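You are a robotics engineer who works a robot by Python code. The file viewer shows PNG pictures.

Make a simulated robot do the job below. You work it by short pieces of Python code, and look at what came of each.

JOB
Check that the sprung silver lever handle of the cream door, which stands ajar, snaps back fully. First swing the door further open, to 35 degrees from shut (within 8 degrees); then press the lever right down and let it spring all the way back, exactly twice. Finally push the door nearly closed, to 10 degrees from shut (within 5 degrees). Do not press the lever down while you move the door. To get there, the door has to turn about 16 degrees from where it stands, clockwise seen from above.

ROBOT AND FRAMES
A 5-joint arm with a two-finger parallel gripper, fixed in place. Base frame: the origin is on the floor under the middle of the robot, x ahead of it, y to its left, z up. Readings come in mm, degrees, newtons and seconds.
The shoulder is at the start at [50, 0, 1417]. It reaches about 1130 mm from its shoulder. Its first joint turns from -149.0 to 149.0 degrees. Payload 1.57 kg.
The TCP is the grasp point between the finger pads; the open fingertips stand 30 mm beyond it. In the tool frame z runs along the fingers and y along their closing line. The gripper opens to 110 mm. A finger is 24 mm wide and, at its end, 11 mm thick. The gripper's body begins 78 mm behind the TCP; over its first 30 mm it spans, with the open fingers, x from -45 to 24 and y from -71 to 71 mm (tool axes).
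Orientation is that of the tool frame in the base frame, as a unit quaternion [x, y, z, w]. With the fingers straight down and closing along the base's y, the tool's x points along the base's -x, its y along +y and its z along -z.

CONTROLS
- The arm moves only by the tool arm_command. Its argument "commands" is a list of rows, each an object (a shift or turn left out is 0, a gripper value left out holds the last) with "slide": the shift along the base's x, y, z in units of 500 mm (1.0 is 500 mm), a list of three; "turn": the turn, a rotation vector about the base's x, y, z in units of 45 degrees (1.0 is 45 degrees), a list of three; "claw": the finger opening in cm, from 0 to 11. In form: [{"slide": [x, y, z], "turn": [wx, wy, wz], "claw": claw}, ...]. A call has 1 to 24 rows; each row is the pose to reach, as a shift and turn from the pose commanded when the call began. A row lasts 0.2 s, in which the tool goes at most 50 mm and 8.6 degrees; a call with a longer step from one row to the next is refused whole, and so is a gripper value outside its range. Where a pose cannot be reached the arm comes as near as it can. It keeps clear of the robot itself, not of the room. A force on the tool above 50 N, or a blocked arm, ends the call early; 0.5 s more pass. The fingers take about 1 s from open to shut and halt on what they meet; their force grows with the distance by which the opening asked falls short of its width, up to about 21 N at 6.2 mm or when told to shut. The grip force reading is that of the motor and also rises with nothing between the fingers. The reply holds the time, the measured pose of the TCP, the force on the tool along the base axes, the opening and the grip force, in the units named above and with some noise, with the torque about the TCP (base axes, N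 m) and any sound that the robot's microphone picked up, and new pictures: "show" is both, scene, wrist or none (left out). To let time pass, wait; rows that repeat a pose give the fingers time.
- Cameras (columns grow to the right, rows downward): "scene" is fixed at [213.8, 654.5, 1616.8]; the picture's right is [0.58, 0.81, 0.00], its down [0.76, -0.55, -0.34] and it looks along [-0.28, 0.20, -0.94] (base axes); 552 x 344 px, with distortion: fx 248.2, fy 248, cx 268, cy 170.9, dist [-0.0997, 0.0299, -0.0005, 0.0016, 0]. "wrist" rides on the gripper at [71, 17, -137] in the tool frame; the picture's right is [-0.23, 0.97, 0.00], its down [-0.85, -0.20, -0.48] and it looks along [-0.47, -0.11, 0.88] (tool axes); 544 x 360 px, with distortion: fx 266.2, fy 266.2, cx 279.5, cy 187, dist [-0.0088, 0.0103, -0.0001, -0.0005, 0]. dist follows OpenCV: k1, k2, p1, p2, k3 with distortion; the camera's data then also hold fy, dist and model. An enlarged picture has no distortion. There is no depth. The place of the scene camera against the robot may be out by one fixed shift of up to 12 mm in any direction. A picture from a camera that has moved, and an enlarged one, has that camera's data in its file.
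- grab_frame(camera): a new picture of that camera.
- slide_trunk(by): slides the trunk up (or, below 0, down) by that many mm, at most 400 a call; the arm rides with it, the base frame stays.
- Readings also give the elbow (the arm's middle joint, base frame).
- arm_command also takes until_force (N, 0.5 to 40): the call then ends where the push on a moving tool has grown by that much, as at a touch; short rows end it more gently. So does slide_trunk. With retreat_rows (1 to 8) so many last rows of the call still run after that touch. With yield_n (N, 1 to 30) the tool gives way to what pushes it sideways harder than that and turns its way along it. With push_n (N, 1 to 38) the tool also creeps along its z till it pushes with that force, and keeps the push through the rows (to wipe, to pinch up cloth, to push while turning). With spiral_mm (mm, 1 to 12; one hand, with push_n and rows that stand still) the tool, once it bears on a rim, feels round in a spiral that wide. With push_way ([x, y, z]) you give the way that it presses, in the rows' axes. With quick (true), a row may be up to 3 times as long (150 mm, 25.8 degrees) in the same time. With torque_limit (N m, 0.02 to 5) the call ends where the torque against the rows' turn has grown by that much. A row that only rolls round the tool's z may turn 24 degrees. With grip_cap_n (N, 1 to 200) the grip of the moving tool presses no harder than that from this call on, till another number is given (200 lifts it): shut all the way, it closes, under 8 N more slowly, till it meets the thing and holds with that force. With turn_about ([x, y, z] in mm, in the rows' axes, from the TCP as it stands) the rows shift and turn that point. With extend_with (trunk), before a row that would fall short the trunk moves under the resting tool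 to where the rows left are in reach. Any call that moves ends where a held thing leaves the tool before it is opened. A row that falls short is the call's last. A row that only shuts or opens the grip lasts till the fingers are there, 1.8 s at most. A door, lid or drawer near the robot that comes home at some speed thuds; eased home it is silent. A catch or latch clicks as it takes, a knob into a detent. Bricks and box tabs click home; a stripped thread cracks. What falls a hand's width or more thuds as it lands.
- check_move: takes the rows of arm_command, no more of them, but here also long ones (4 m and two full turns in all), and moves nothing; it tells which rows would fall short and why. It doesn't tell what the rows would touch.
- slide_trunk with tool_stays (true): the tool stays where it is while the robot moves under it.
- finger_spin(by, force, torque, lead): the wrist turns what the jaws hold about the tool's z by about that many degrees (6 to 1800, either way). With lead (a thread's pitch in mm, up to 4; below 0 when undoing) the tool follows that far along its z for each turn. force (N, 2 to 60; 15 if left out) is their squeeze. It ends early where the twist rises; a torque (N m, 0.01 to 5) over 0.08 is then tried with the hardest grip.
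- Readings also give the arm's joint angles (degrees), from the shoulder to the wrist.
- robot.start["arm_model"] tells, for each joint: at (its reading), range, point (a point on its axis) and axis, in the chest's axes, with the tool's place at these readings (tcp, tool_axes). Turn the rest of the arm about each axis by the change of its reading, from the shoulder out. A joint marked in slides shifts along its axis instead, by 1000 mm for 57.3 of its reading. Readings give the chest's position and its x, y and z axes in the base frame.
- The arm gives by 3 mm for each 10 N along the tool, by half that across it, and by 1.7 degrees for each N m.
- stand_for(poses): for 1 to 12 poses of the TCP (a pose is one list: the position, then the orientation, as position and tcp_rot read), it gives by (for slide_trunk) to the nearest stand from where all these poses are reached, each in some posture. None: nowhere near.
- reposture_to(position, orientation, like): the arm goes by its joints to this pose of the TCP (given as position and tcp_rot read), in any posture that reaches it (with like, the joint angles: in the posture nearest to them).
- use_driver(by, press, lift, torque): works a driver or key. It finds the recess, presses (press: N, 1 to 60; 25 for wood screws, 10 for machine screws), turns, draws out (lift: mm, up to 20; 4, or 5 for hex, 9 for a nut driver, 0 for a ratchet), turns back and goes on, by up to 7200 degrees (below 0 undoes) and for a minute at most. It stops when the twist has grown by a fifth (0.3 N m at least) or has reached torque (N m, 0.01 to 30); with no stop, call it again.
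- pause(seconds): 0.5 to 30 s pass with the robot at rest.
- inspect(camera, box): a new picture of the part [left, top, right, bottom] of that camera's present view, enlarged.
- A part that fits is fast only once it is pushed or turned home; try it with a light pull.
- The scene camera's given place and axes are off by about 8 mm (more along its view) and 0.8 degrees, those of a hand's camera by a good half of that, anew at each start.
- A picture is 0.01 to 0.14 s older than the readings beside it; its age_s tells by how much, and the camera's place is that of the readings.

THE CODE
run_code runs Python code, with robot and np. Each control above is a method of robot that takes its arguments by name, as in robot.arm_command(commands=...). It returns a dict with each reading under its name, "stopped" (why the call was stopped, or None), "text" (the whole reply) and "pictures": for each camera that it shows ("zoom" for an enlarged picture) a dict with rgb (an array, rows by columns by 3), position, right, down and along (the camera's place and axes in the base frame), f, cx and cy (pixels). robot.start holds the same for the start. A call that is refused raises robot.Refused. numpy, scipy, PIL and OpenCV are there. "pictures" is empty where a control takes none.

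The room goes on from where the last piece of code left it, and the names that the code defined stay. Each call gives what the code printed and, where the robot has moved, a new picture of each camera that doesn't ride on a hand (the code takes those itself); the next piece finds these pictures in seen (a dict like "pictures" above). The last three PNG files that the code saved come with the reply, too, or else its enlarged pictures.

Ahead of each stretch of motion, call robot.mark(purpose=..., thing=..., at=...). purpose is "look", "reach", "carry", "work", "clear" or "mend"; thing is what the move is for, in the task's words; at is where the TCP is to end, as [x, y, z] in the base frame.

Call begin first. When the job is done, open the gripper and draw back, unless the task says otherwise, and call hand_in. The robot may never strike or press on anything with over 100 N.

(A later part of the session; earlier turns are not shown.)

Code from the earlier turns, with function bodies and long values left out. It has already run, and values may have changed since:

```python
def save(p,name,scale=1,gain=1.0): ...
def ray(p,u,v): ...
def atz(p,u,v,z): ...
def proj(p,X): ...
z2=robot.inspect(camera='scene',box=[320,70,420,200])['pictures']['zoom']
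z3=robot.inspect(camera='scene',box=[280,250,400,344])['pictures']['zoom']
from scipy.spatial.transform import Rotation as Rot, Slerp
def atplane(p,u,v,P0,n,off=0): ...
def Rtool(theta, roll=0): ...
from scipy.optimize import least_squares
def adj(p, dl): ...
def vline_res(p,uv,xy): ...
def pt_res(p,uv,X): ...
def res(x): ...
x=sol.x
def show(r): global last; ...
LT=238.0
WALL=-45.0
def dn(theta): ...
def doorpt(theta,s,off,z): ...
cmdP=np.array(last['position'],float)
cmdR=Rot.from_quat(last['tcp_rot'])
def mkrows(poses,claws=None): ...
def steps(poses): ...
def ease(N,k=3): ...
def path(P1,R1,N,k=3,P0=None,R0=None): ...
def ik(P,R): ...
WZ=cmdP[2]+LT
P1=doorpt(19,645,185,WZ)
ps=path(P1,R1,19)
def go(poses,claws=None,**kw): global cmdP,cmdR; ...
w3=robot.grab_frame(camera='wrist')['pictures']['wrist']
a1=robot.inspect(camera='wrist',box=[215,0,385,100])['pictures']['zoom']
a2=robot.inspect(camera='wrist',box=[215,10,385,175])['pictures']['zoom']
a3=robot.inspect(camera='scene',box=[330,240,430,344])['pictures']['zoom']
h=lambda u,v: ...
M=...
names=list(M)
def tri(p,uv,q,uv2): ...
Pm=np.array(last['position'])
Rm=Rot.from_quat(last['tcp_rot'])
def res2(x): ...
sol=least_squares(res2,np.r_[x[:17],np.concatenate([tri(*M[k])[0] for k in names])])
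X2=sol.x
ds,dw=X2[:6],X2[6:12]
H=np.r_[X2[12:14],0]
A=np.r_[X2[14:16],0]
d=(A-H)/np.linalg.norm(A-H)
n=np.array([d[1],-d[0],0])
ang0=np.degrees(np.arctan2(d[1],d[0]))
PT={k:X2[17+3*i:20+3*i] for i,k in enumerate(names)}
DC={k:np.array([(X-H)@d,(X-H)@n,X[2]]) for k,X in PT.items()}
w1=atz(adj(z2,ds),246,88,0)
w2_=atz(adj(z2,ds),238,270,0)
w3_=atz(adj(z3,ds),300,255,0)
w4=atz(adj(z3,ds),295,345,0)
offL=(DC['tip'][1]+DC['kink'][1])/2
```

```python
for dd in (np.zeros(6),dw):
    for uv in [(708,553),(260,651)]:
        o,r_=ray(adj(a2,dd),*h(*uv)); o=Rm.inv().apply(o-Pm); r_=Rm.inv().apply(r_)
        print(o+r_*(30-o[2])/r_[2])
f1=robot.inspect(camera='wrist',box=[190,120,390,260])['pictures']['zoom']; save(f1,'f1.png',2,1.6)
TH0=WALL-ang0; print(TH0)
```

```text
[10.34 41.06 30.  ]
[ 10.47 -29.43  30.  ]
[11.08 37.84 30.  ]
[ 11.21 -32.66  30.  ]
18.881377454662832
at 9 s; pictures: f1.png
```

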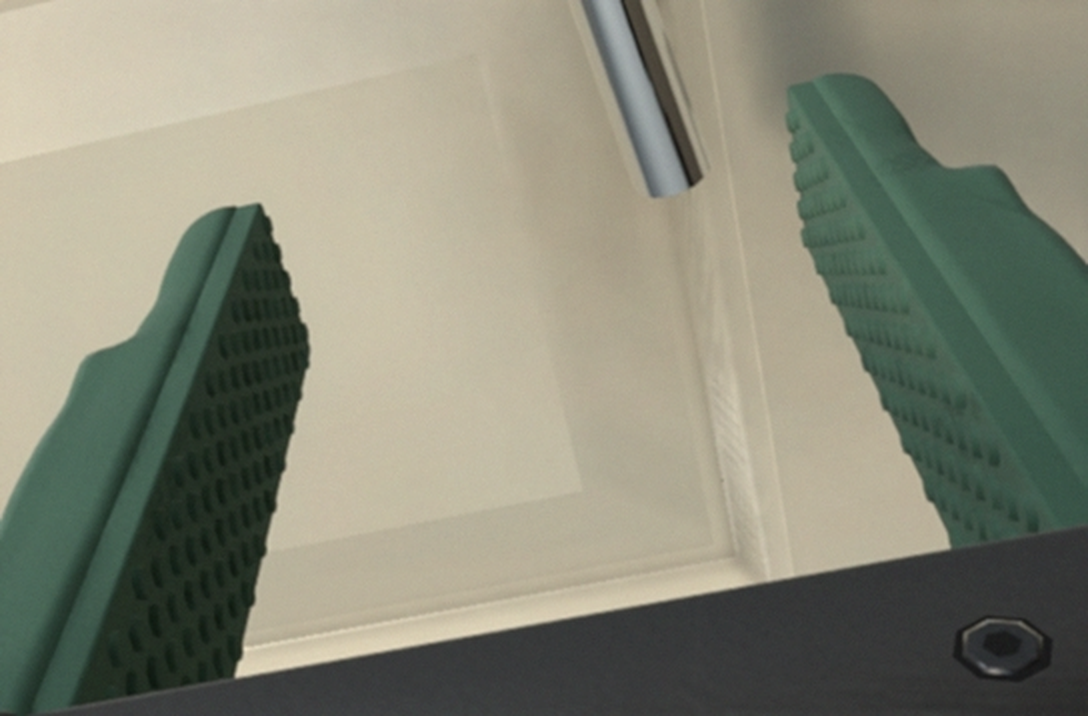

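```python
NB=len(X2)
def res3(x):
    r=list(res2(x[:NB])); dw=x[6:12]; fx,fy,fz,sx,sz,y1,y2=x[NB:]
    T=lambda v:Pm+Rm.apply(v)
    r+=list(pt_res(adj(f1,dw),h(789,87),T([fx,fy,fz]))/0.3)+list(pt_res(adj(f1,dw),h(261,204),T([fx,-fy,fz]))/0.3)
    r+=[(fx-11.5)/1,(fy-35)/0.7,(fz-30)/1,(sz+85)/5]
    for uv,y in zip([(256,579),(392,557),(759,493),(928,464)],[-y2,-y1,y1,y2]):
        r+=list(pt_res(adj(w3,dw),h(*uv),T([sx,y,sz]))/1.0)
    return np.array(r)
sol=least_squares(res3,np.r_[X2,11.5,35,30,24,-85,30,55]); X3=sol.x
print(X3[:17],X3[NB:]);print(res3(X3))
ds,dw=X3[:6],X3[6:12]
H=np.r_[X3[12:14],0];A=np.r_[X3[14:16],0]; d=(A-H)/np.linalg.norm(A-H); n=np.array([d[1],-d[0],0])
ang0=np.degrees(np.arctan2(d[1],d[0]));print(np.linalg.norm(A-H),ang0);TH0=WALL-ang0
PT={k:X3[17+3*i:20+3*i] for i,k in enumerate(names)}
DC={k:np.array([(X-H)@d,(X-H)@n,X[2]]) for k,X in PT.items()}
for k in names: print(k,PT[k],DC[k])
```

```text
[  -5.32    3.29   12.95   -0.96    0.32    0.13   -6.54   -0.46   -0.35
   -0.24    0.18    0.01  187.44 1442.61  530.27  743.88    7.08] [ 11.56  35.32  29.94  24.73 -87.21  24.36  44.47]
[ 0.23 -0.29 -0.39  0.65 -0.02  0.26  0.21 -0.2  -0.25 -0.71  0.93 -0.
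  0.15 -0.66  0.41  1.62 -1.61  0.53  0.22 -1.87 -0.13 -0.1  -0.69  0.51
  0.04 -0.31 -0.05 -0.2   0.21 -0.32  0.02  0.1  -0.07  0.15 -0.02 -0.1
  0.11 -0.21  0.13  0.7  -0.61  1.2  -0.19 -0.03 -0.17  0.21 -0.41  0.02
 -0.08 -0.37  0.06 -0.7  -0.1  -0.43  0.25 -0.87 -0.02 -0.1   0.1  -0.18
 -0.31  0.62  0.31 -0.19 -0.05  0.41 -0.11  0.29 -0.09 -0.25  0.06  0.46
 -0.06 -0.44 -0.08  0.57  0.2  -0.21  0.18 -0.09 -0.18 -0.25]
778.3112139028099 -63.86519849689371
ptf [ 507.55  779.82 1079.11] [ 736.03    4.56 1079.11]
pth [ 489.46  815.04 1079.08] [ 696.45    5.29 1079.08]
pbh [489.46 815.8  931.45] [695.76   4.96 931.45]
j1 [484.19 838.2  999.41] [673.33  -0.19 999.41]
j2 [483.49 839.19 821.92] [672.14   0.02 821.92]
tip [ 403.52  880.96 1016.78] [ 599.4    53.41 1016.78]
kink [ 423.49  828.79 1023.91] [ 655.04   58.46 1023.91]
col [ 495.56  794.95 1020.17] [ 717.17    8.67 1020.17]
at 9 s; pictures: none, as the robot has not moved
```

```python
SP,ZP,OFF,RG,DIP=717.0,1020.0,56.0,89.0,7.0
def leverpose(theta,phi=0,v=0.5,off=None,r=None,shift=0):
    # TCP on the lever's middle line; shift moves the TCP along tool y (down), so that the upper pad can bear on it
    off=OFF if off is None else off; r=RG if r is None else r
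    d,n=dn(theta); f=np.radians(phi); Z=np.array([0,0,1.])
    C=doorpt(theta,SP,off,ZP)+r*(-d*np.cos(f)-Z*np.sin(f))+v*(-d*np.sin(f)+Z*np.cos(f))
    g=f+np.radians(DIP); l=-d*np.cos(g)-Z*np.sin(g); P=C
    for _ in range(20):
        sp=(P[2]-WZ)/LT; z=-n*np.sqrt(1-sp*sp)+Z*sp
        y=np.cross(z,-l); y/=np.linalg.norm(y); P=C+y*shift
    return P,Rot.from_matrix(np.c_[np.cross(y,z),y,z])
WZ-=38; cmdP=cmdP+[0,0,-38]
P1,R1=leverpose(TH0)
robot.mark(purpose='reach',thing='silver lever handle',at=[float(v) for v in P1])
r=robot.slide_trunk(by=-38); show(r)
ps=path(P1,R1,7,k=3); print(P1,steps(ps),cmdP)
c=robot.check_move(commands=mkrows(ps))['text']; print(c)
if c.startswith('every'):
    r=go(ps,np.linspace(6.6,4.0,len(ps)))
    w4=robot.grab_frame(camera='wrist')['pictures']['wrist']; save(w4,'w4.png',2,1.2)
    b1=robot.inspect(camera='wrist',box=[200,100,380,260])['pictures']['zoom']; save(b1,'b1.png',2,1.4)
    b2=robot.inspect(camera='scene',box=[330,240,430,344])['pictures']['zoom']; save(b2,'b2.png',2,1.7)
```

```text
t: 10.2
position: [306.5, 789.5, 1003.4]
tcp_rot: [-0.6, 0.374, -0.373, 0.601]
ft_force: [-0.5, -0.1, 0.1]
moment: [0.0, -0.01, -0.01]
gripper_width: 69.1
grasp_force: 0.0
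joint angles: [-86.4, 0.0, 0.0, 9.5, -90.0, -60.2, 0.1]
elbow: [88.4, 582.4, 1004.2]
trunk travel left (down, up): [-498.0, 472.0]
chest position: [-1.0, -0.1, 1003.6]
chest axes: [[1.0, 0.0, 0.0002], [0.0, 1.0, -0.0001], [-0.0002, 0.0001, 1.0]]
[ 413.79  854.15 1020.5 ] (np.float64(25.35740638635584), np.float64(1.6451838829584773)) [ 306.97  788.75 1002.4 ]
every row is in reach
t: 12.1
position: [414.1, 854.5, 1019.7]
tcp_rot: [0.598, -0.324, 0.425, -0.598]
ft_force: [-0.3, 0.0, 0.3]
moment: [0.01, -0.01, 0.03]
gripper_width: 40.4
grasp_force: 0.0
joint angles: [-78.6, 0.0, 0.0, 14.1, -95.3, -52.8, -3.7]
elbow: [181.0, 652.2, 1005.1]
joints allow a turn about the tool's z of: [170.0, -160.0]
trunk travel left (down, up): [-498.0, 472.0]
chest position: [-1.0, -0.1, 1003.8]
chest axes: [[1.0, 0.0, 0.0002], [0.0, 1.0, -0.0001], [-0.0002, 0.0001, 1.0]]
at 12 s; pictures: scene, w4.png, b1.png, b2.png
```

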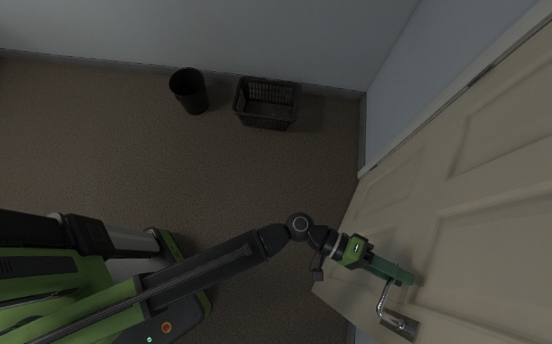

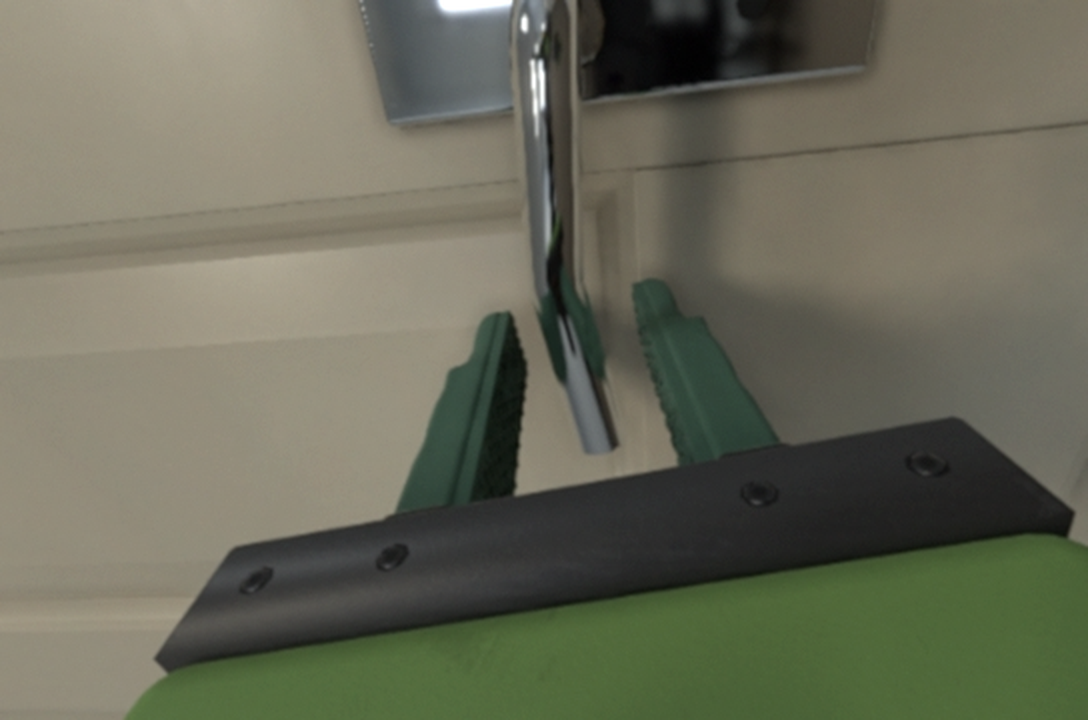

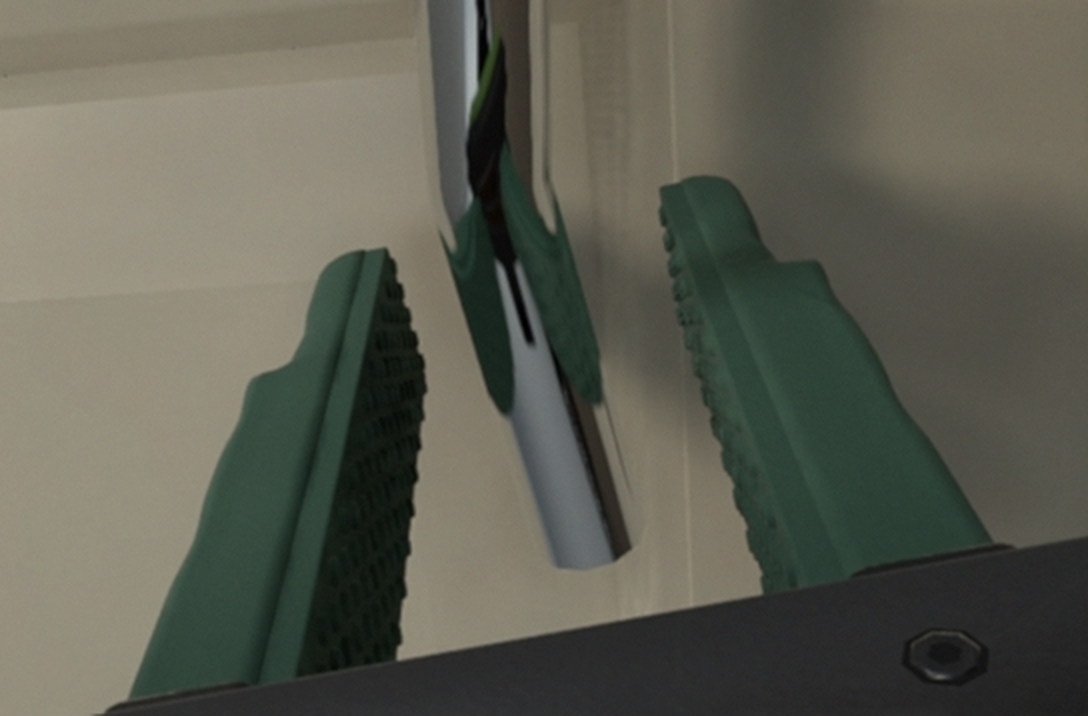

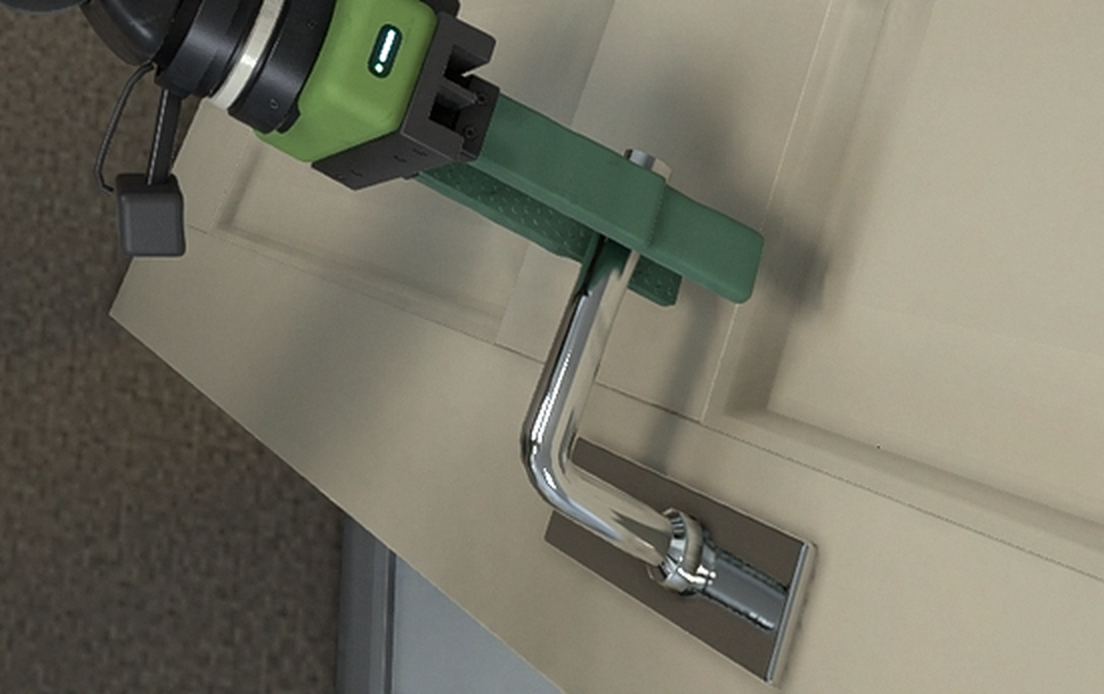

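```python
Pm4=np.array(last['position']);Rm4=Rot.from_quat(last['tcp_rot'])
ys=[]
for uv in [(441,235),(557,200),(543,566),(640,541),(498,405),(605,395)]:
    o,r_=ray(adj(b1,dw),*h(*uv)); o=Rm4.inv().apply(o-Pm4); r_=Rm4.inv().apply(r_)
    X=o+r_*(0-o[2])/r_[2]; print(X); ys.append(X[1])
print(np.mean(ys))
print({k:proj(adj(w4,dw),PT[k])[0]*2 for k in PT})
if abs(np.mean(ys))<2:
    robot.mark(purpose='reach',thing='silver lever handle',at=[float(v) for v in cmdP])
    r=go([(cmdP,cmdR)],0)
    w5=robot.grab_frame(camera='wrist')['pictures']['wrist']; save(w5,'w5.png',2,1.2)
    ps=[leverpose(TH0+(35-TH0)*t) for t in ease(20,5)]
    print(steps(ps),ps[-1][0],ik(*ps[-1]),robot.check_move(commands=mkrows(ps))['text'])
```

```text
[23.5 -7.2  0. ]
[24.65  7.45  0.  ]
[-28.19  -5.52   0.  ]
[-27.06   8.62   0.  ]
[-1.2  -5.81  0.  ]
[-2.94  8.14  0.  ]
0.9494307235263081
{'ptf': array([347.47, -24.99]), 'pth': array([383.01, 124.84]), 'pbh': array([861.86,  71.06]), 'j1': array([632.09, 172.03]), 'j2': array([1238.64,  111.09]), 'tip': array([595.27, 447.01]), 'kink': array([552.26, 289.14]), 'col': array([554.74,  24.1 ])}
t: 13.2
position: [414.4, 854.6, 1019.6]
tcp_rot: [0.6, -0.321, 0.428, -0.595]
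ft_force: [-0.5, -1.7, 0.7]
mean force: [0.15, -0.69, -0.11]
moment: [-0.39, -0.16, -0.04]
gripper_width: 15.8
grasp_force: 21.0
joint angles: [-78.6, 0.0, 0.0, 14.0, -95.4, -52.7, -4.3]
elbow: [181.0, 652.2, 1005.1]
joints allow a turn about the tool's z of: [170.0, -160.0]
trunk travel left (down, up): [-498.0, 472.0]
chest position: [-0.8, 0.2, 1003.8]
chest axes: [[1.0, 0.0, 0.0], [0.0, 1.0, -0.0004], [0.0, 0.0004, 1.0]]
(np.float64(11.096726909695068), np.float64(1.0084250939441568)) [ 241.34  814.43 1020.5 ] [ -93.14  774.38 1002.4   -94.39  -83.16   -6.46] every row is in reach
at 13 s; pictures: scene, w5.png
```

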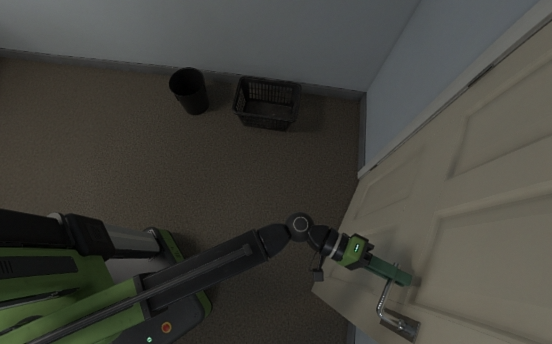

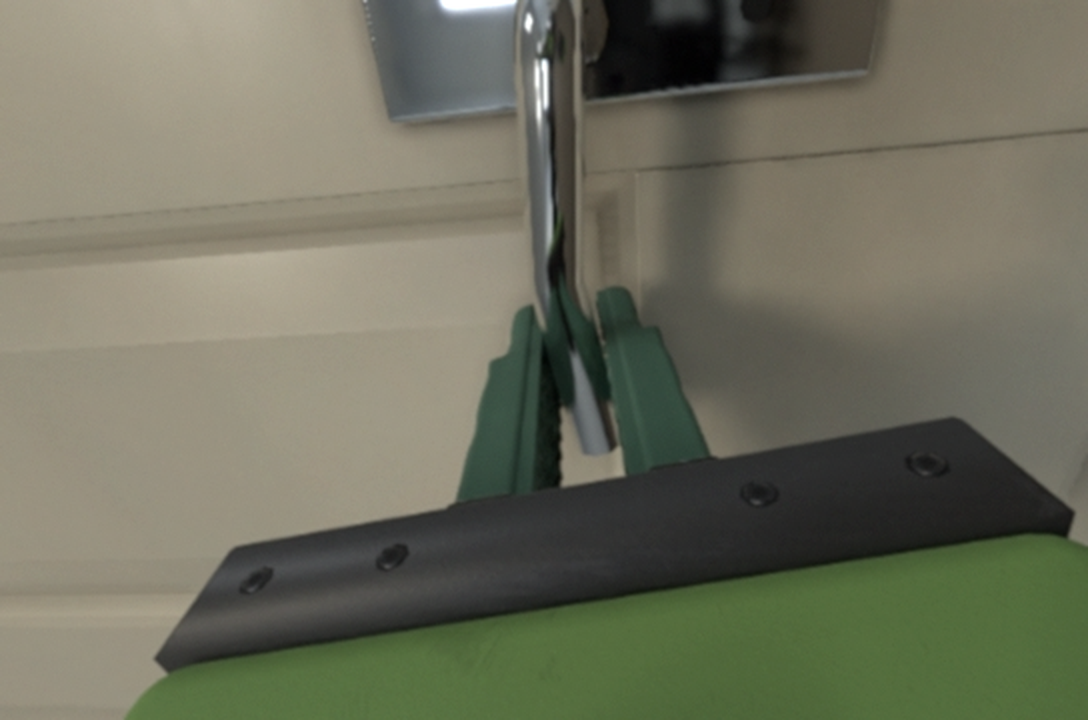

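```python
DIP=8.3
ps=[leverpose(TH0+(35-TH0)*t) for t in ease(20,5)]
robot.mark(purpose='work',thing='cream door',at=[float(v) for v in ps[-1][0]])
r=go(ps)
w6=robot.grab_frame(camera='wrist')['pictures']['wrist']; save(w6,'w6.png',2,1.2)
s6=robot.grab_frame(camera='scene')['pictures']['scene']; save(s6,'s6.png',2.5,1.7)
c6=robot.inspect(camera='scene',box=[250,200,380,310])['pictures']['zoom']; save(c6,'c6.png',2,1.7)
```

```text
t: 17.5
position: [242.8, 812.9, 1021.4]
tcp_rot: [0.552, -0.397, 0.512, -0.525]
ft_force: [0.6, -3.9, -7.0]
moment: [-0.2, -0.04, -0.02]
gripper_width: 16.0
grasp_force: 21.2
joint angles: [-93.1, 0.0, 0.0, 14.5, -94.4, -83.2, -8.0]
elbow: [15.2, 674.1, 1002.1]
joints allow a turn about the tool's z of: [180.0, -160.0]
trunk travel left (down, up): [-498.0, 472.0]
chest position: [-0.7, 0.4, 1003.8]
chest axes: [[1.0, 0.0, -0.0001], [0.0, 1.0, -0.0007], [0.0001, 0.0007, 1.0]]
at 18 s; pictures: scene, w6.png, s6.png, c6.png
```

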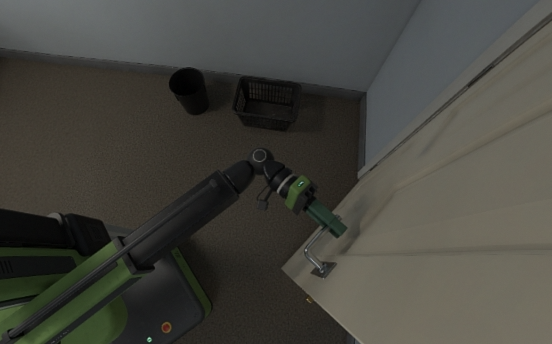

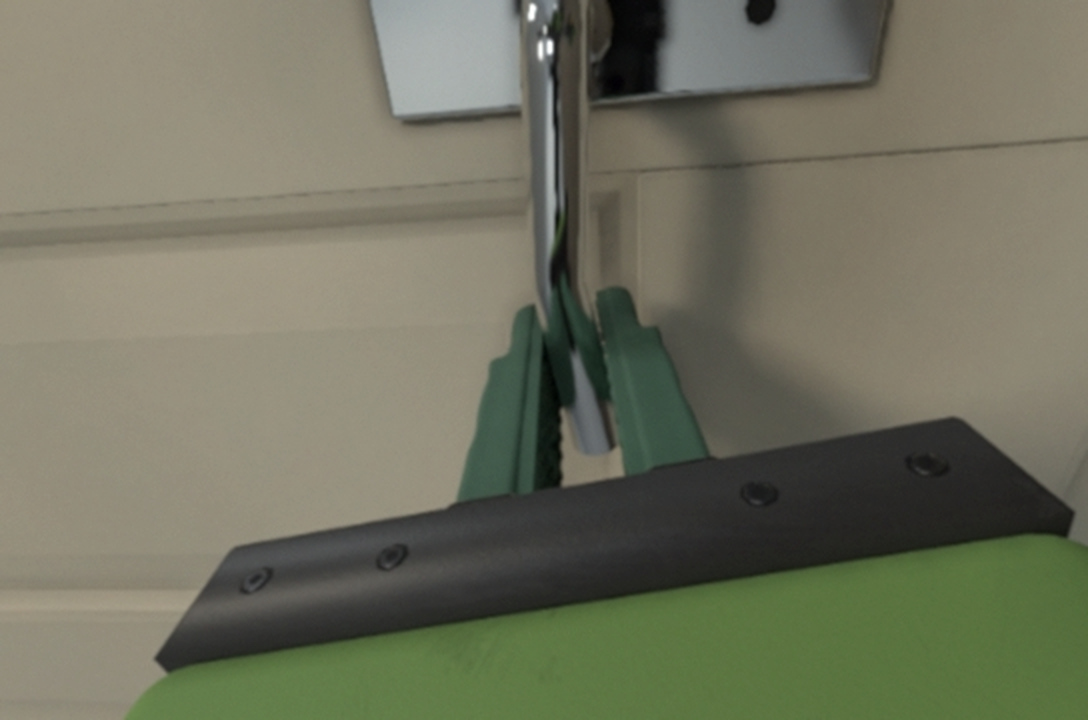

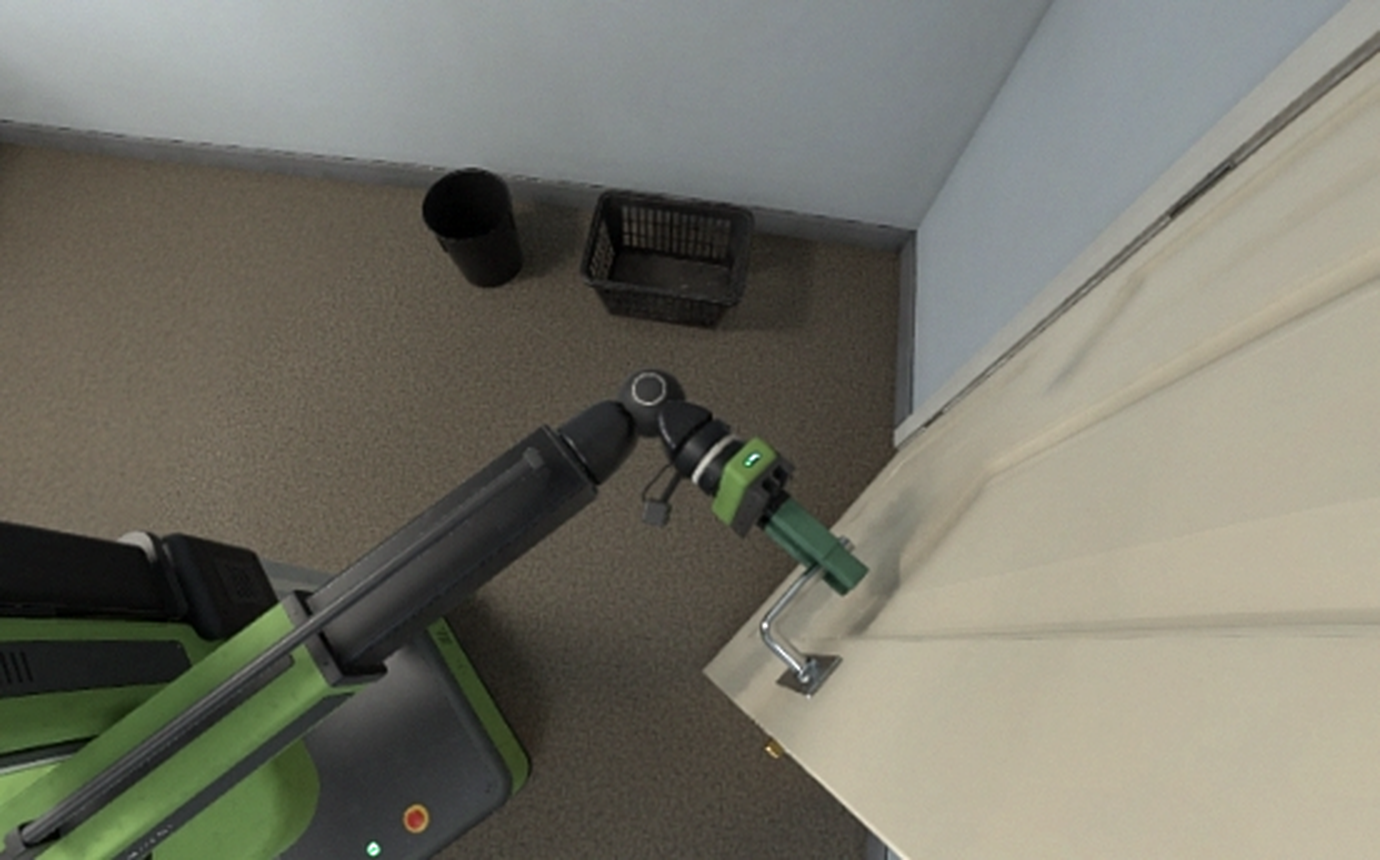

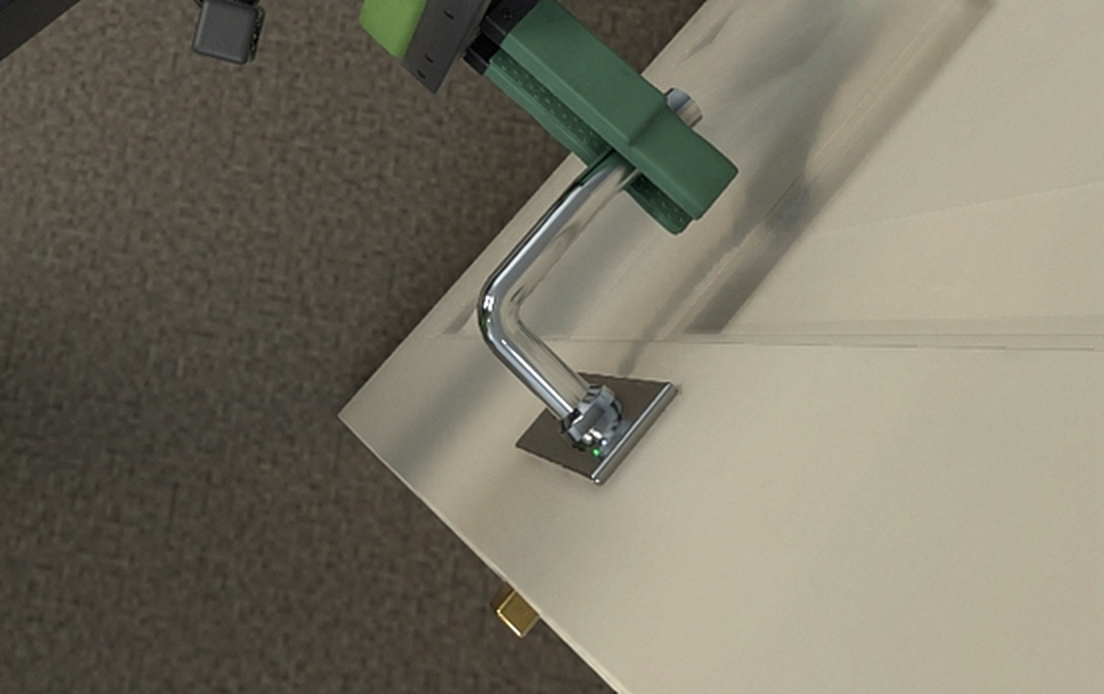

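```python
def doorangle(p,uv):
    X=atz(adj(p,ds),*uv,7); v=X-H; return WALL-np.degrees(np.arctan2(v[1],v[0])),np.linalg.norm(v[:2])
print('door',doorangle(c6,h(338,415)))
OPEN=4.4; SH=OPEN*5-8
allp=[leverpose(35,f,shift=SH) for f in np.linspace(0,58,20)]
c=robot.check_move(commands=mkrows(allp))['text']; print(c,ik(*allp[-1]))
if c.startswith('every'):
    robot.mark(purpose='work',thing='silver lever handle',at=[float(v) for v in leverpose(35,40,shift=SH)[0]])
    r=go([(cmdP,cmdR)],OPEN)
    rest0=robot.inspect(camera='scene',box=[280,200,370,310])['pictures']['zoom']
    wrest0=robot.grab_frame(camera='wrist')['pictures']['wrist']
    ps=[leverpose(35,0,shift=SH*t) for t in (1/3,2/3,1)]+[leverpose(35,f,shift=SH) for f in np.linspace(3,27,9)]
    r=go(ps,until_force=22)
    w7=robot.grab_frame(camera='wrist')['pictures']['wrist']; save(w7,'w7.png',2,1.2)
    save(rest0,'rest0.png',2,1.7)
    c7=robot.inspect(camera='scene',box=[280,200,370,310])['pictures']['zoom']; save(c7,'c7.png',2,1.7)
```

```text
door (np.float64(35.09015524366404), np.float64(778.5780569580763))
every row is in reach [ -92.12  721.48 1002.4   -74.46  -82.41  -67.62]
t: 19.6
position: [240.8, 811.8, 1020.1]
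tcp_rot: [0.552, -0.397, 0.513, -0.524]
ft_force: [-0.3, -0.8, -0.4]
mean force: [0.09, -0.11, -1.88]
moment: [0.04, 0.02, -0.01]
gripper_width: 43.9
grasp_force: 0.0
joint angles: [-93.1, 0.0, 0.0, 14.5, -94.4, -83.2, -8.1]
elbow: [15.2, 674.1, 1002.1]
joints allow a turn about the tool's z of: [180.0, -160.0]
trunk travel left (down, up): [-498.0, 472.0]
chest position: [-1.0, -0.1, 1003.8]
chest axes: [[1.0, 0.0, 0.0002], [0.0, 1.0, -0.0001], [-0.0002, 0.0001, 1.0]]
t: 22.6
position: [243.1, 796.7, 969.8]
tcp_rot: [0.698, -0.289, 0.553, -0.353]
ft_force: [-0.8, 0.8, 1.8]
moment: [0.05, -0.03, 0.03]
gripper_width: 44.4
grasp_force: 1.1
joint angles: [-93.0, 0.0, 0.0, 13.6, -81.9, -82.9, -35.9]
elbow: [15.7, 654.4, 1003.6]
joints allow a turn about the tool's z of: [200.0, -130.0]
trunk travel left (down, up): [-498.0, 472.0]
chest position: [-1.1, -0.2, 1003.8]
chest axes: [[1.0, 0.0, 0.0004], [0.0, 1.0, 0.0], [-0.0004, 0.0, 1.0]]
at 23 s; pictures: scene, w7.png, rest0.png, c7.png
```

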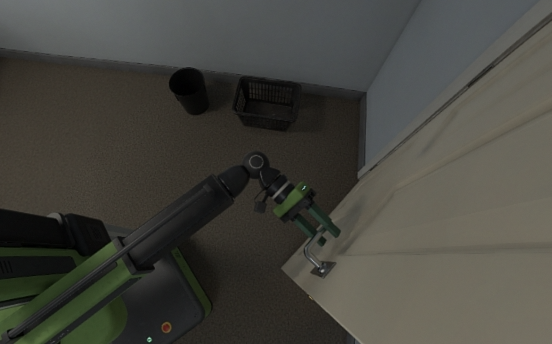

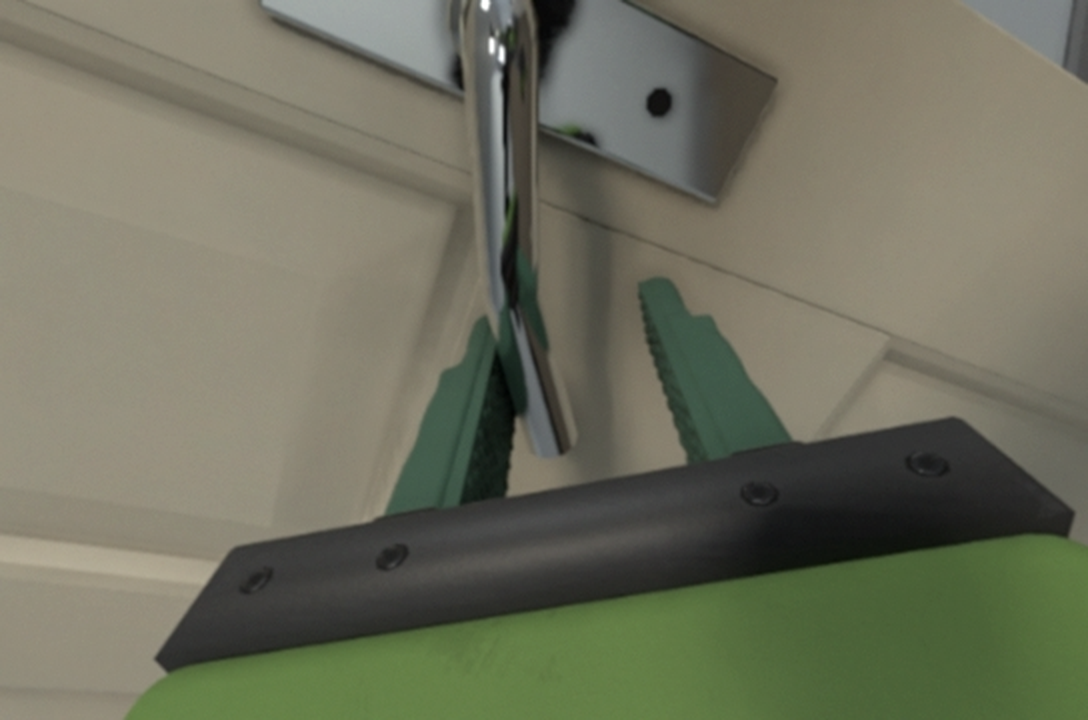

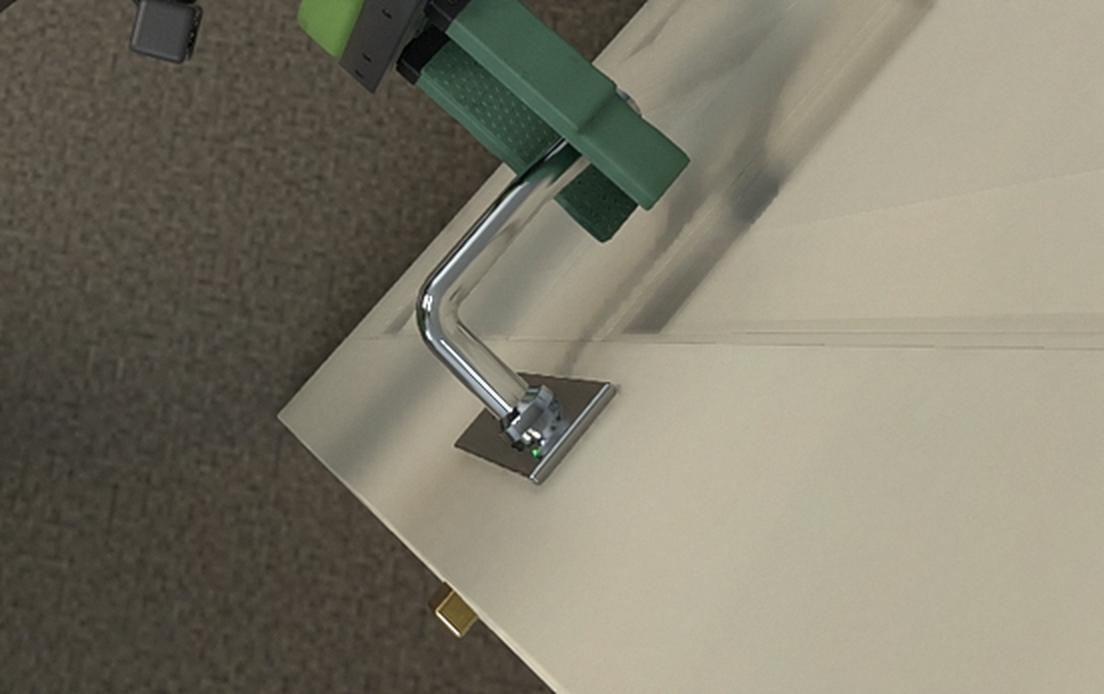

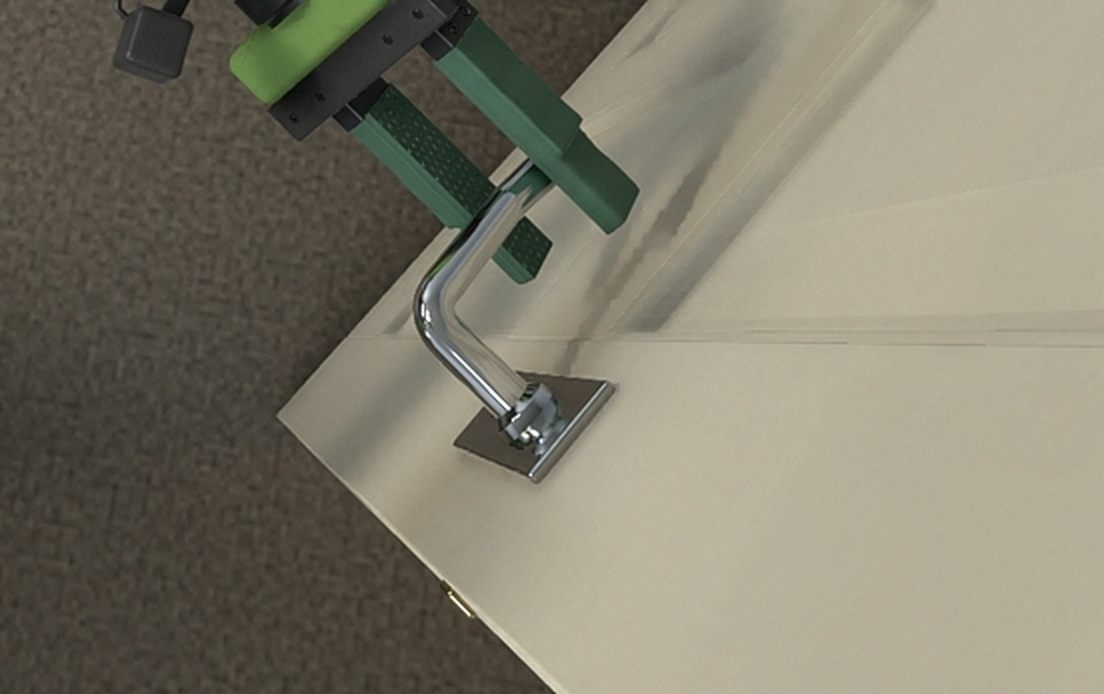

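```python
def phi_now(P):
    fs=np.linspace(-10,60,281); return fs[np.argmin([np.linalg.norm(leverpose(35,f,shift=SH)[0]-P) for f in fs])]
ps=[leverpose(35,f,shift=SH) for f in np.arange(28.5,56,1.5)]
r=go(ps,until_force=7)
print('phi',phi_now(np.array(r['position'])))
w8=robot.grab_frame(camera='wrist')['pictures']['wrist']; save(w8,'w8.png',2,1.2)
c8=robot.inspect(camera='scene',box=[280,200,370,310])['pictures']['zoom']; save(c8,'c8.png',2,1.7)
```

```text
t: 25.6
position: [245.7, 781.8, 953.0]
tcp_rot: [0.754, -0.197, 0.569, -0.264]
ft_force: [-1.2, 3.5, 5.3]
moment: [0.09, -0.02, 0.01]
gripper_width: 45.3
grasp_force: 2.3
joint angles: [-92.6, 0.0, 0.0, 12.7, -77.6, -82.5, -52.0]
elbow: [21.4, 640.5, 1005.0]
joints allow a turn about the tool's z of: [220.0, -120.0]
trunk travel left (down, up): [-498.0, 472.0]
chest position: [-1.2, -0.3, 1003.6]
chest axes: [[1.0, 0.0, 0.0004], [0.0, 1.0, 0.0001], [-0.0004, -0.0001, 1.0]]
stopped in row 13: the force on the tool changed by as much as was asked; the commanded pose now lies on the row's line, as far along as the tool got
phi 41.5
at 26 s; pictures: scene, w8.png, c8.png
```

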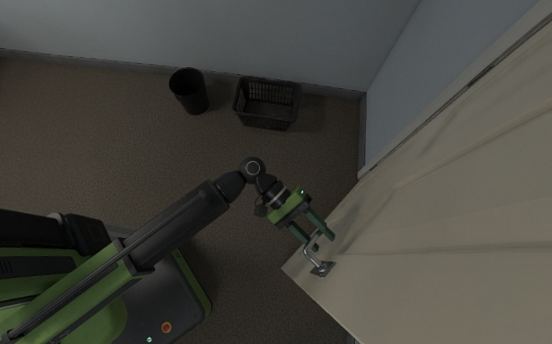

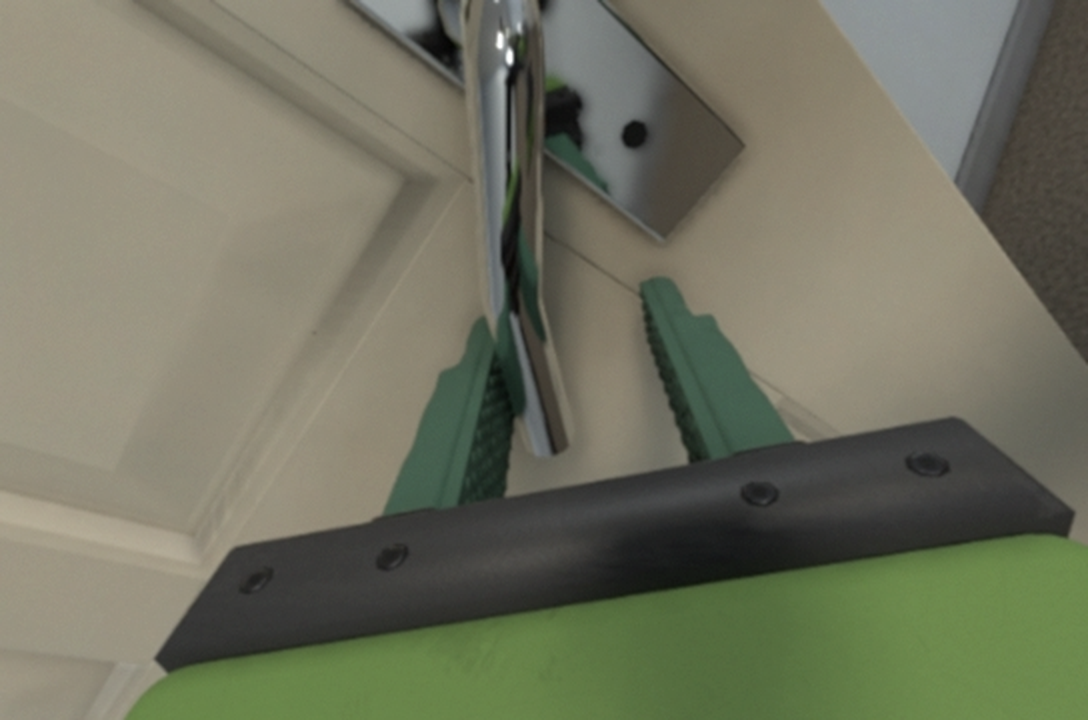

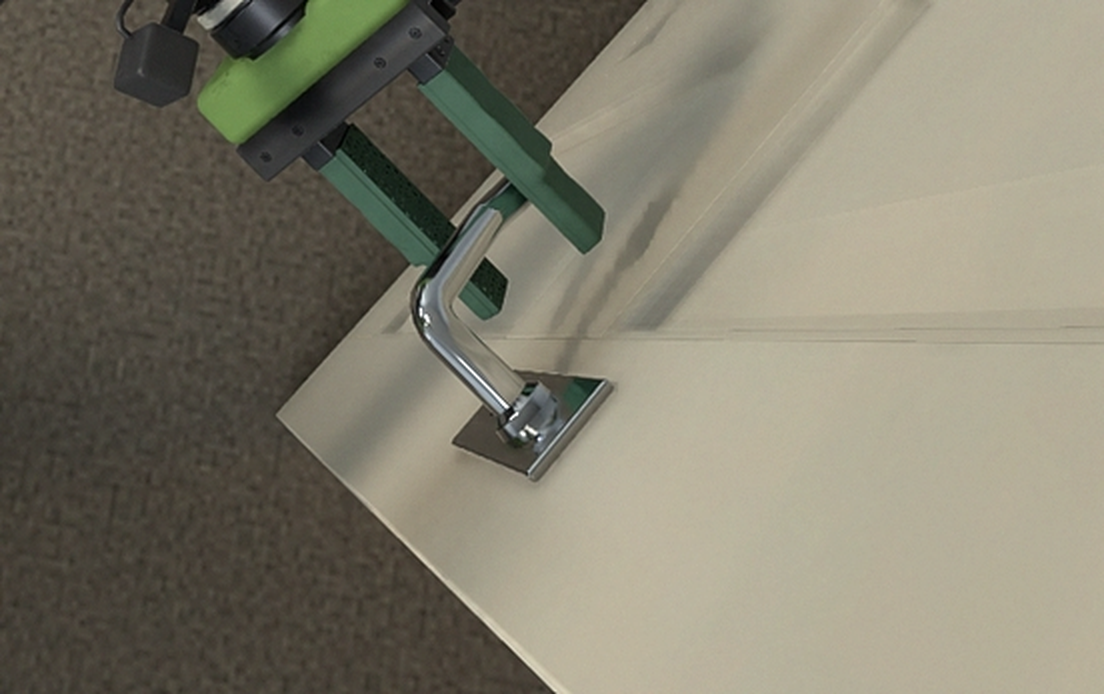

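```python
Rn=Rot.from_quat(last['tcp_rot']); fs=np.linspace(35,50,61)
print('phi by orientation',fs[np.argmin([(leverpose(35,f,shift=SH)[1]*Rn.inv()).magnitude() for f in fs])])
def release(f0):
    global cmdP,cmdR
    cmdP,cmdR=leverpose(35,f0,shift=SH)
    ps=[leverpose(35,f0*(1-t),shift=SH*s_) for t,s_ in zip((0.17,0.345,0.52,0.695,0.87,1),(1,1,1,0.85,0.5,0))]
    print(steps(ps))
    robot.mark(purpose='work',thing='silver lever handle',at=[float(v) for v in ps[-1][0]])
    return go(ps)
r=release(42.2); print(cmdP)
w9=robot.grab_frame(camera='wrist')['pictures']['wrist']; save(w9,'w9.png',2,1.2); save(wrest0,'wrest0.png',2,1.2)
c9=robot.inspect(camera='scene',box=[280,200,370,310])['pictures']['zoom']; save(c9,'c9.png',2,1.7)
```

```text
phi by orientation 42.75
(np.float64(16.23134750107813), np.float64(8.261714915681871))
t: 27.5
position: [242.0, 813.8, 1020.0]
tcp_rot: [0.554, -0.394, 0.511, -0.526]
ft_force: [0.5, 0.4, 0.6]
moment: [0.0, 0.04, -0.03]
gripper_width: 44.3
grasp_force: 0.0
joint angles: [-93.1, 0.0, 0.0, 14.5, -94.4, -82.7, -8.2]
elbow: [13.0, 672.2, 1001.1]
joints allow a turn about the tool's z of: [180.0, -160.0]
trunk travel left (down, up): [-498.0, 472.0]
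chest position: [-1.0, -0.1, 1003.8]
chest axes: [[1.0, 0.0, 0.0002], [0.0, 1.0, -0.0001], [-0.0002, 0.0001, 1.0]]
heard: thud
[ 241.34  814.43 1020.5 ]
at 27 s; pictures: scene, w9.png, wrest0.png, c9.png
```

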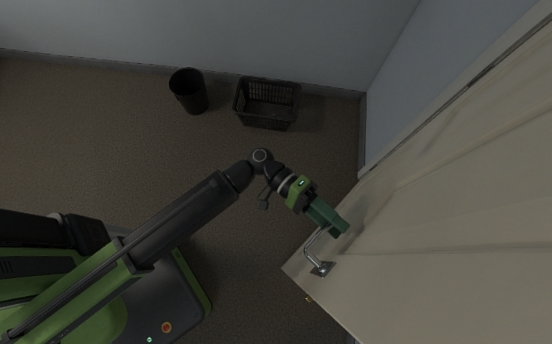

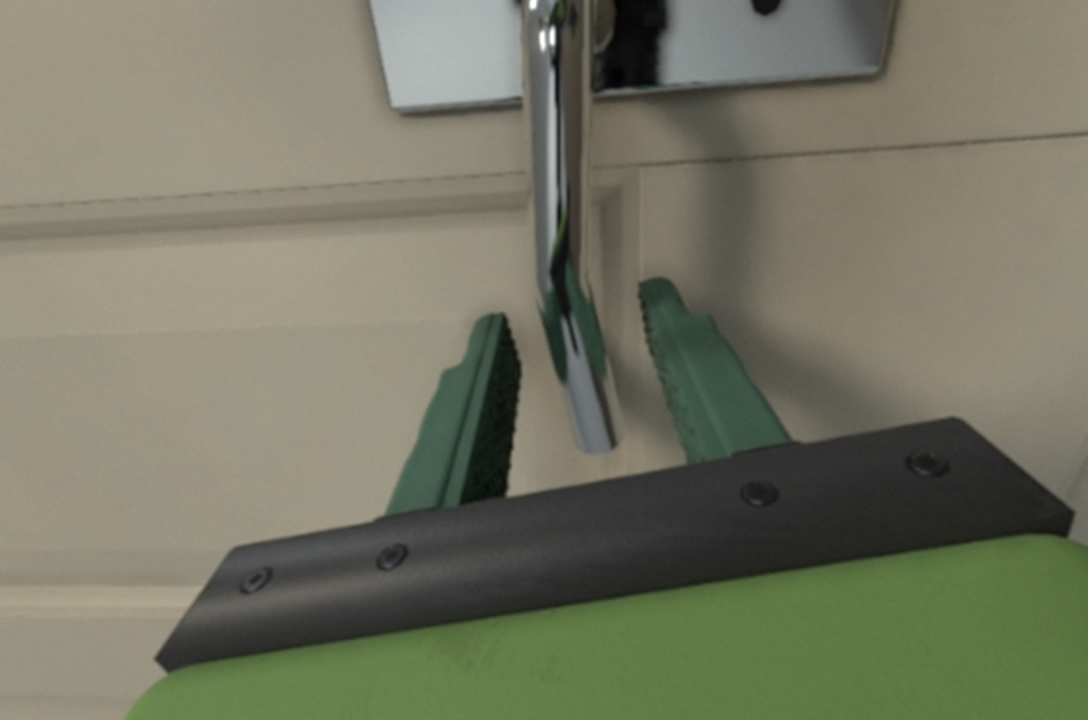

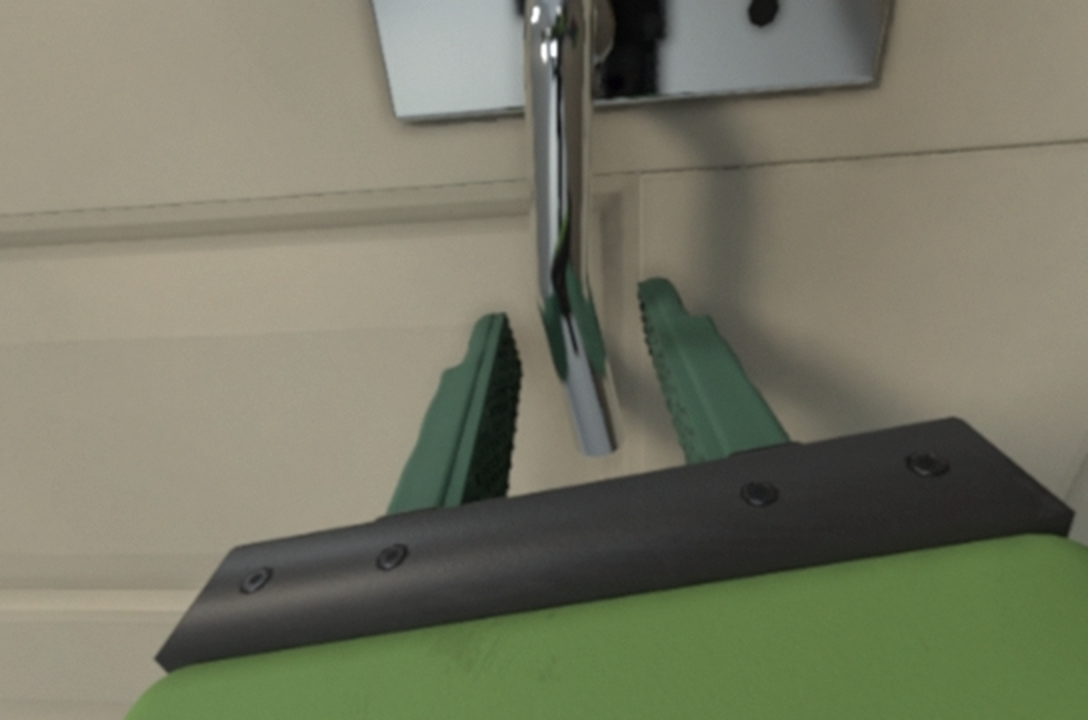

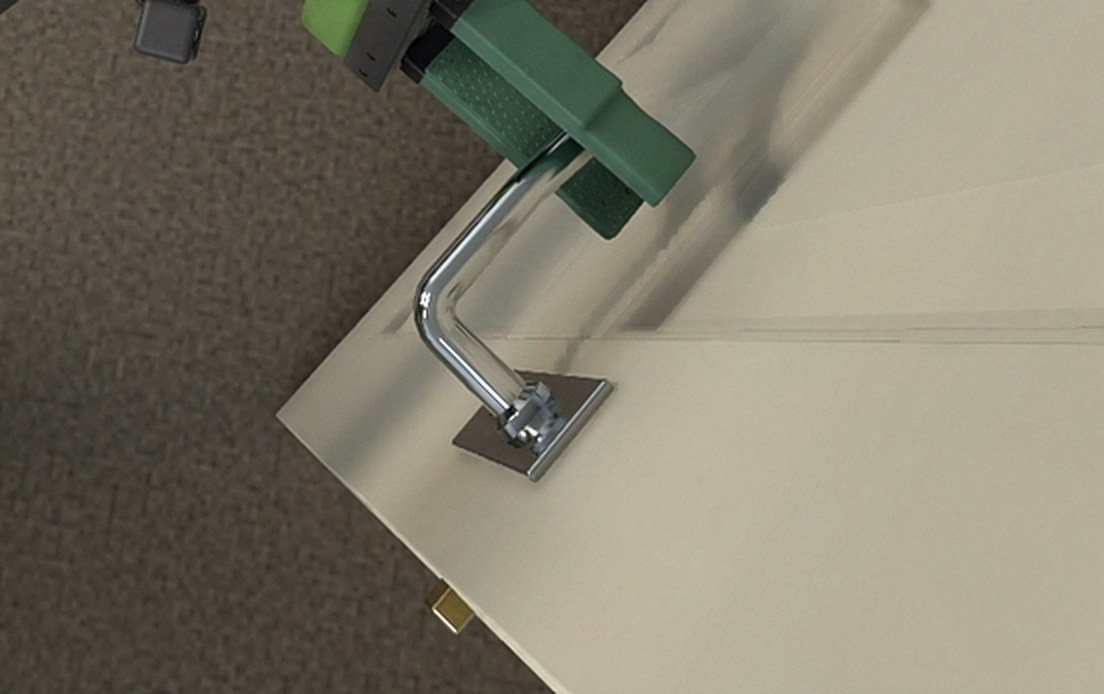

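```python
ps=[leverpose(35,0,shift=SH*0.45),leverpose(35,1,shift=SH)]+[leverpose(35,f,shift=SH) for f in (7.5,14.5,21.5,28.5,34.5,38.5,41.2,43)]
print(steps(ps))
robot.mark(purpose='work',thing='silver lever handle',at=[float(v) for v in ps[-1][0]])
r=go(ps); print('phi',phi_now(np.array(r['position'])))
w10=robot.grab_frame(camera='wrist')['pictures']['wrist']; save(w10,'w10.png',2,1.2)
c10=robot.inspect(camera='scene',box=[280,200,370,310])['pictures']['zoom']; save(c10,'c10.png',2,1.7)
```

```text
(np.float64(10.73238149413036), np.float64(7.366391742394416))
t: 30.0
position: [244.9, 781.5, 952.8]
tcp_rot: [0.755, -0.191, 0.571, -0.26]
ft_force: [0.1, 3.5, 9.0]
moment: [0.19, 0.0, -0.01]
gripper_width: 46.1
grasp_force: 4.3
joint angles: [-92.6, 0.0, 0.0, 12.7, -77.6, -82.6, -52.9]
elbow: [19.1, 642.7, 1004.0]
joints allow a turn about the tool's z of: [220.0, -120.0]
trunk travel left (down, up): [-498.0, 472.0]
chest position: [-1.2, -0.4, 1003.9]
chest axes: [[1.0, 0.0, 0.0004], [0.0, 1.0, 0.0003], [-0.0004, -0.0003, 1.0]]
phi 41.5
at 30 s; pictures: scene, w10.png, c10.png
```

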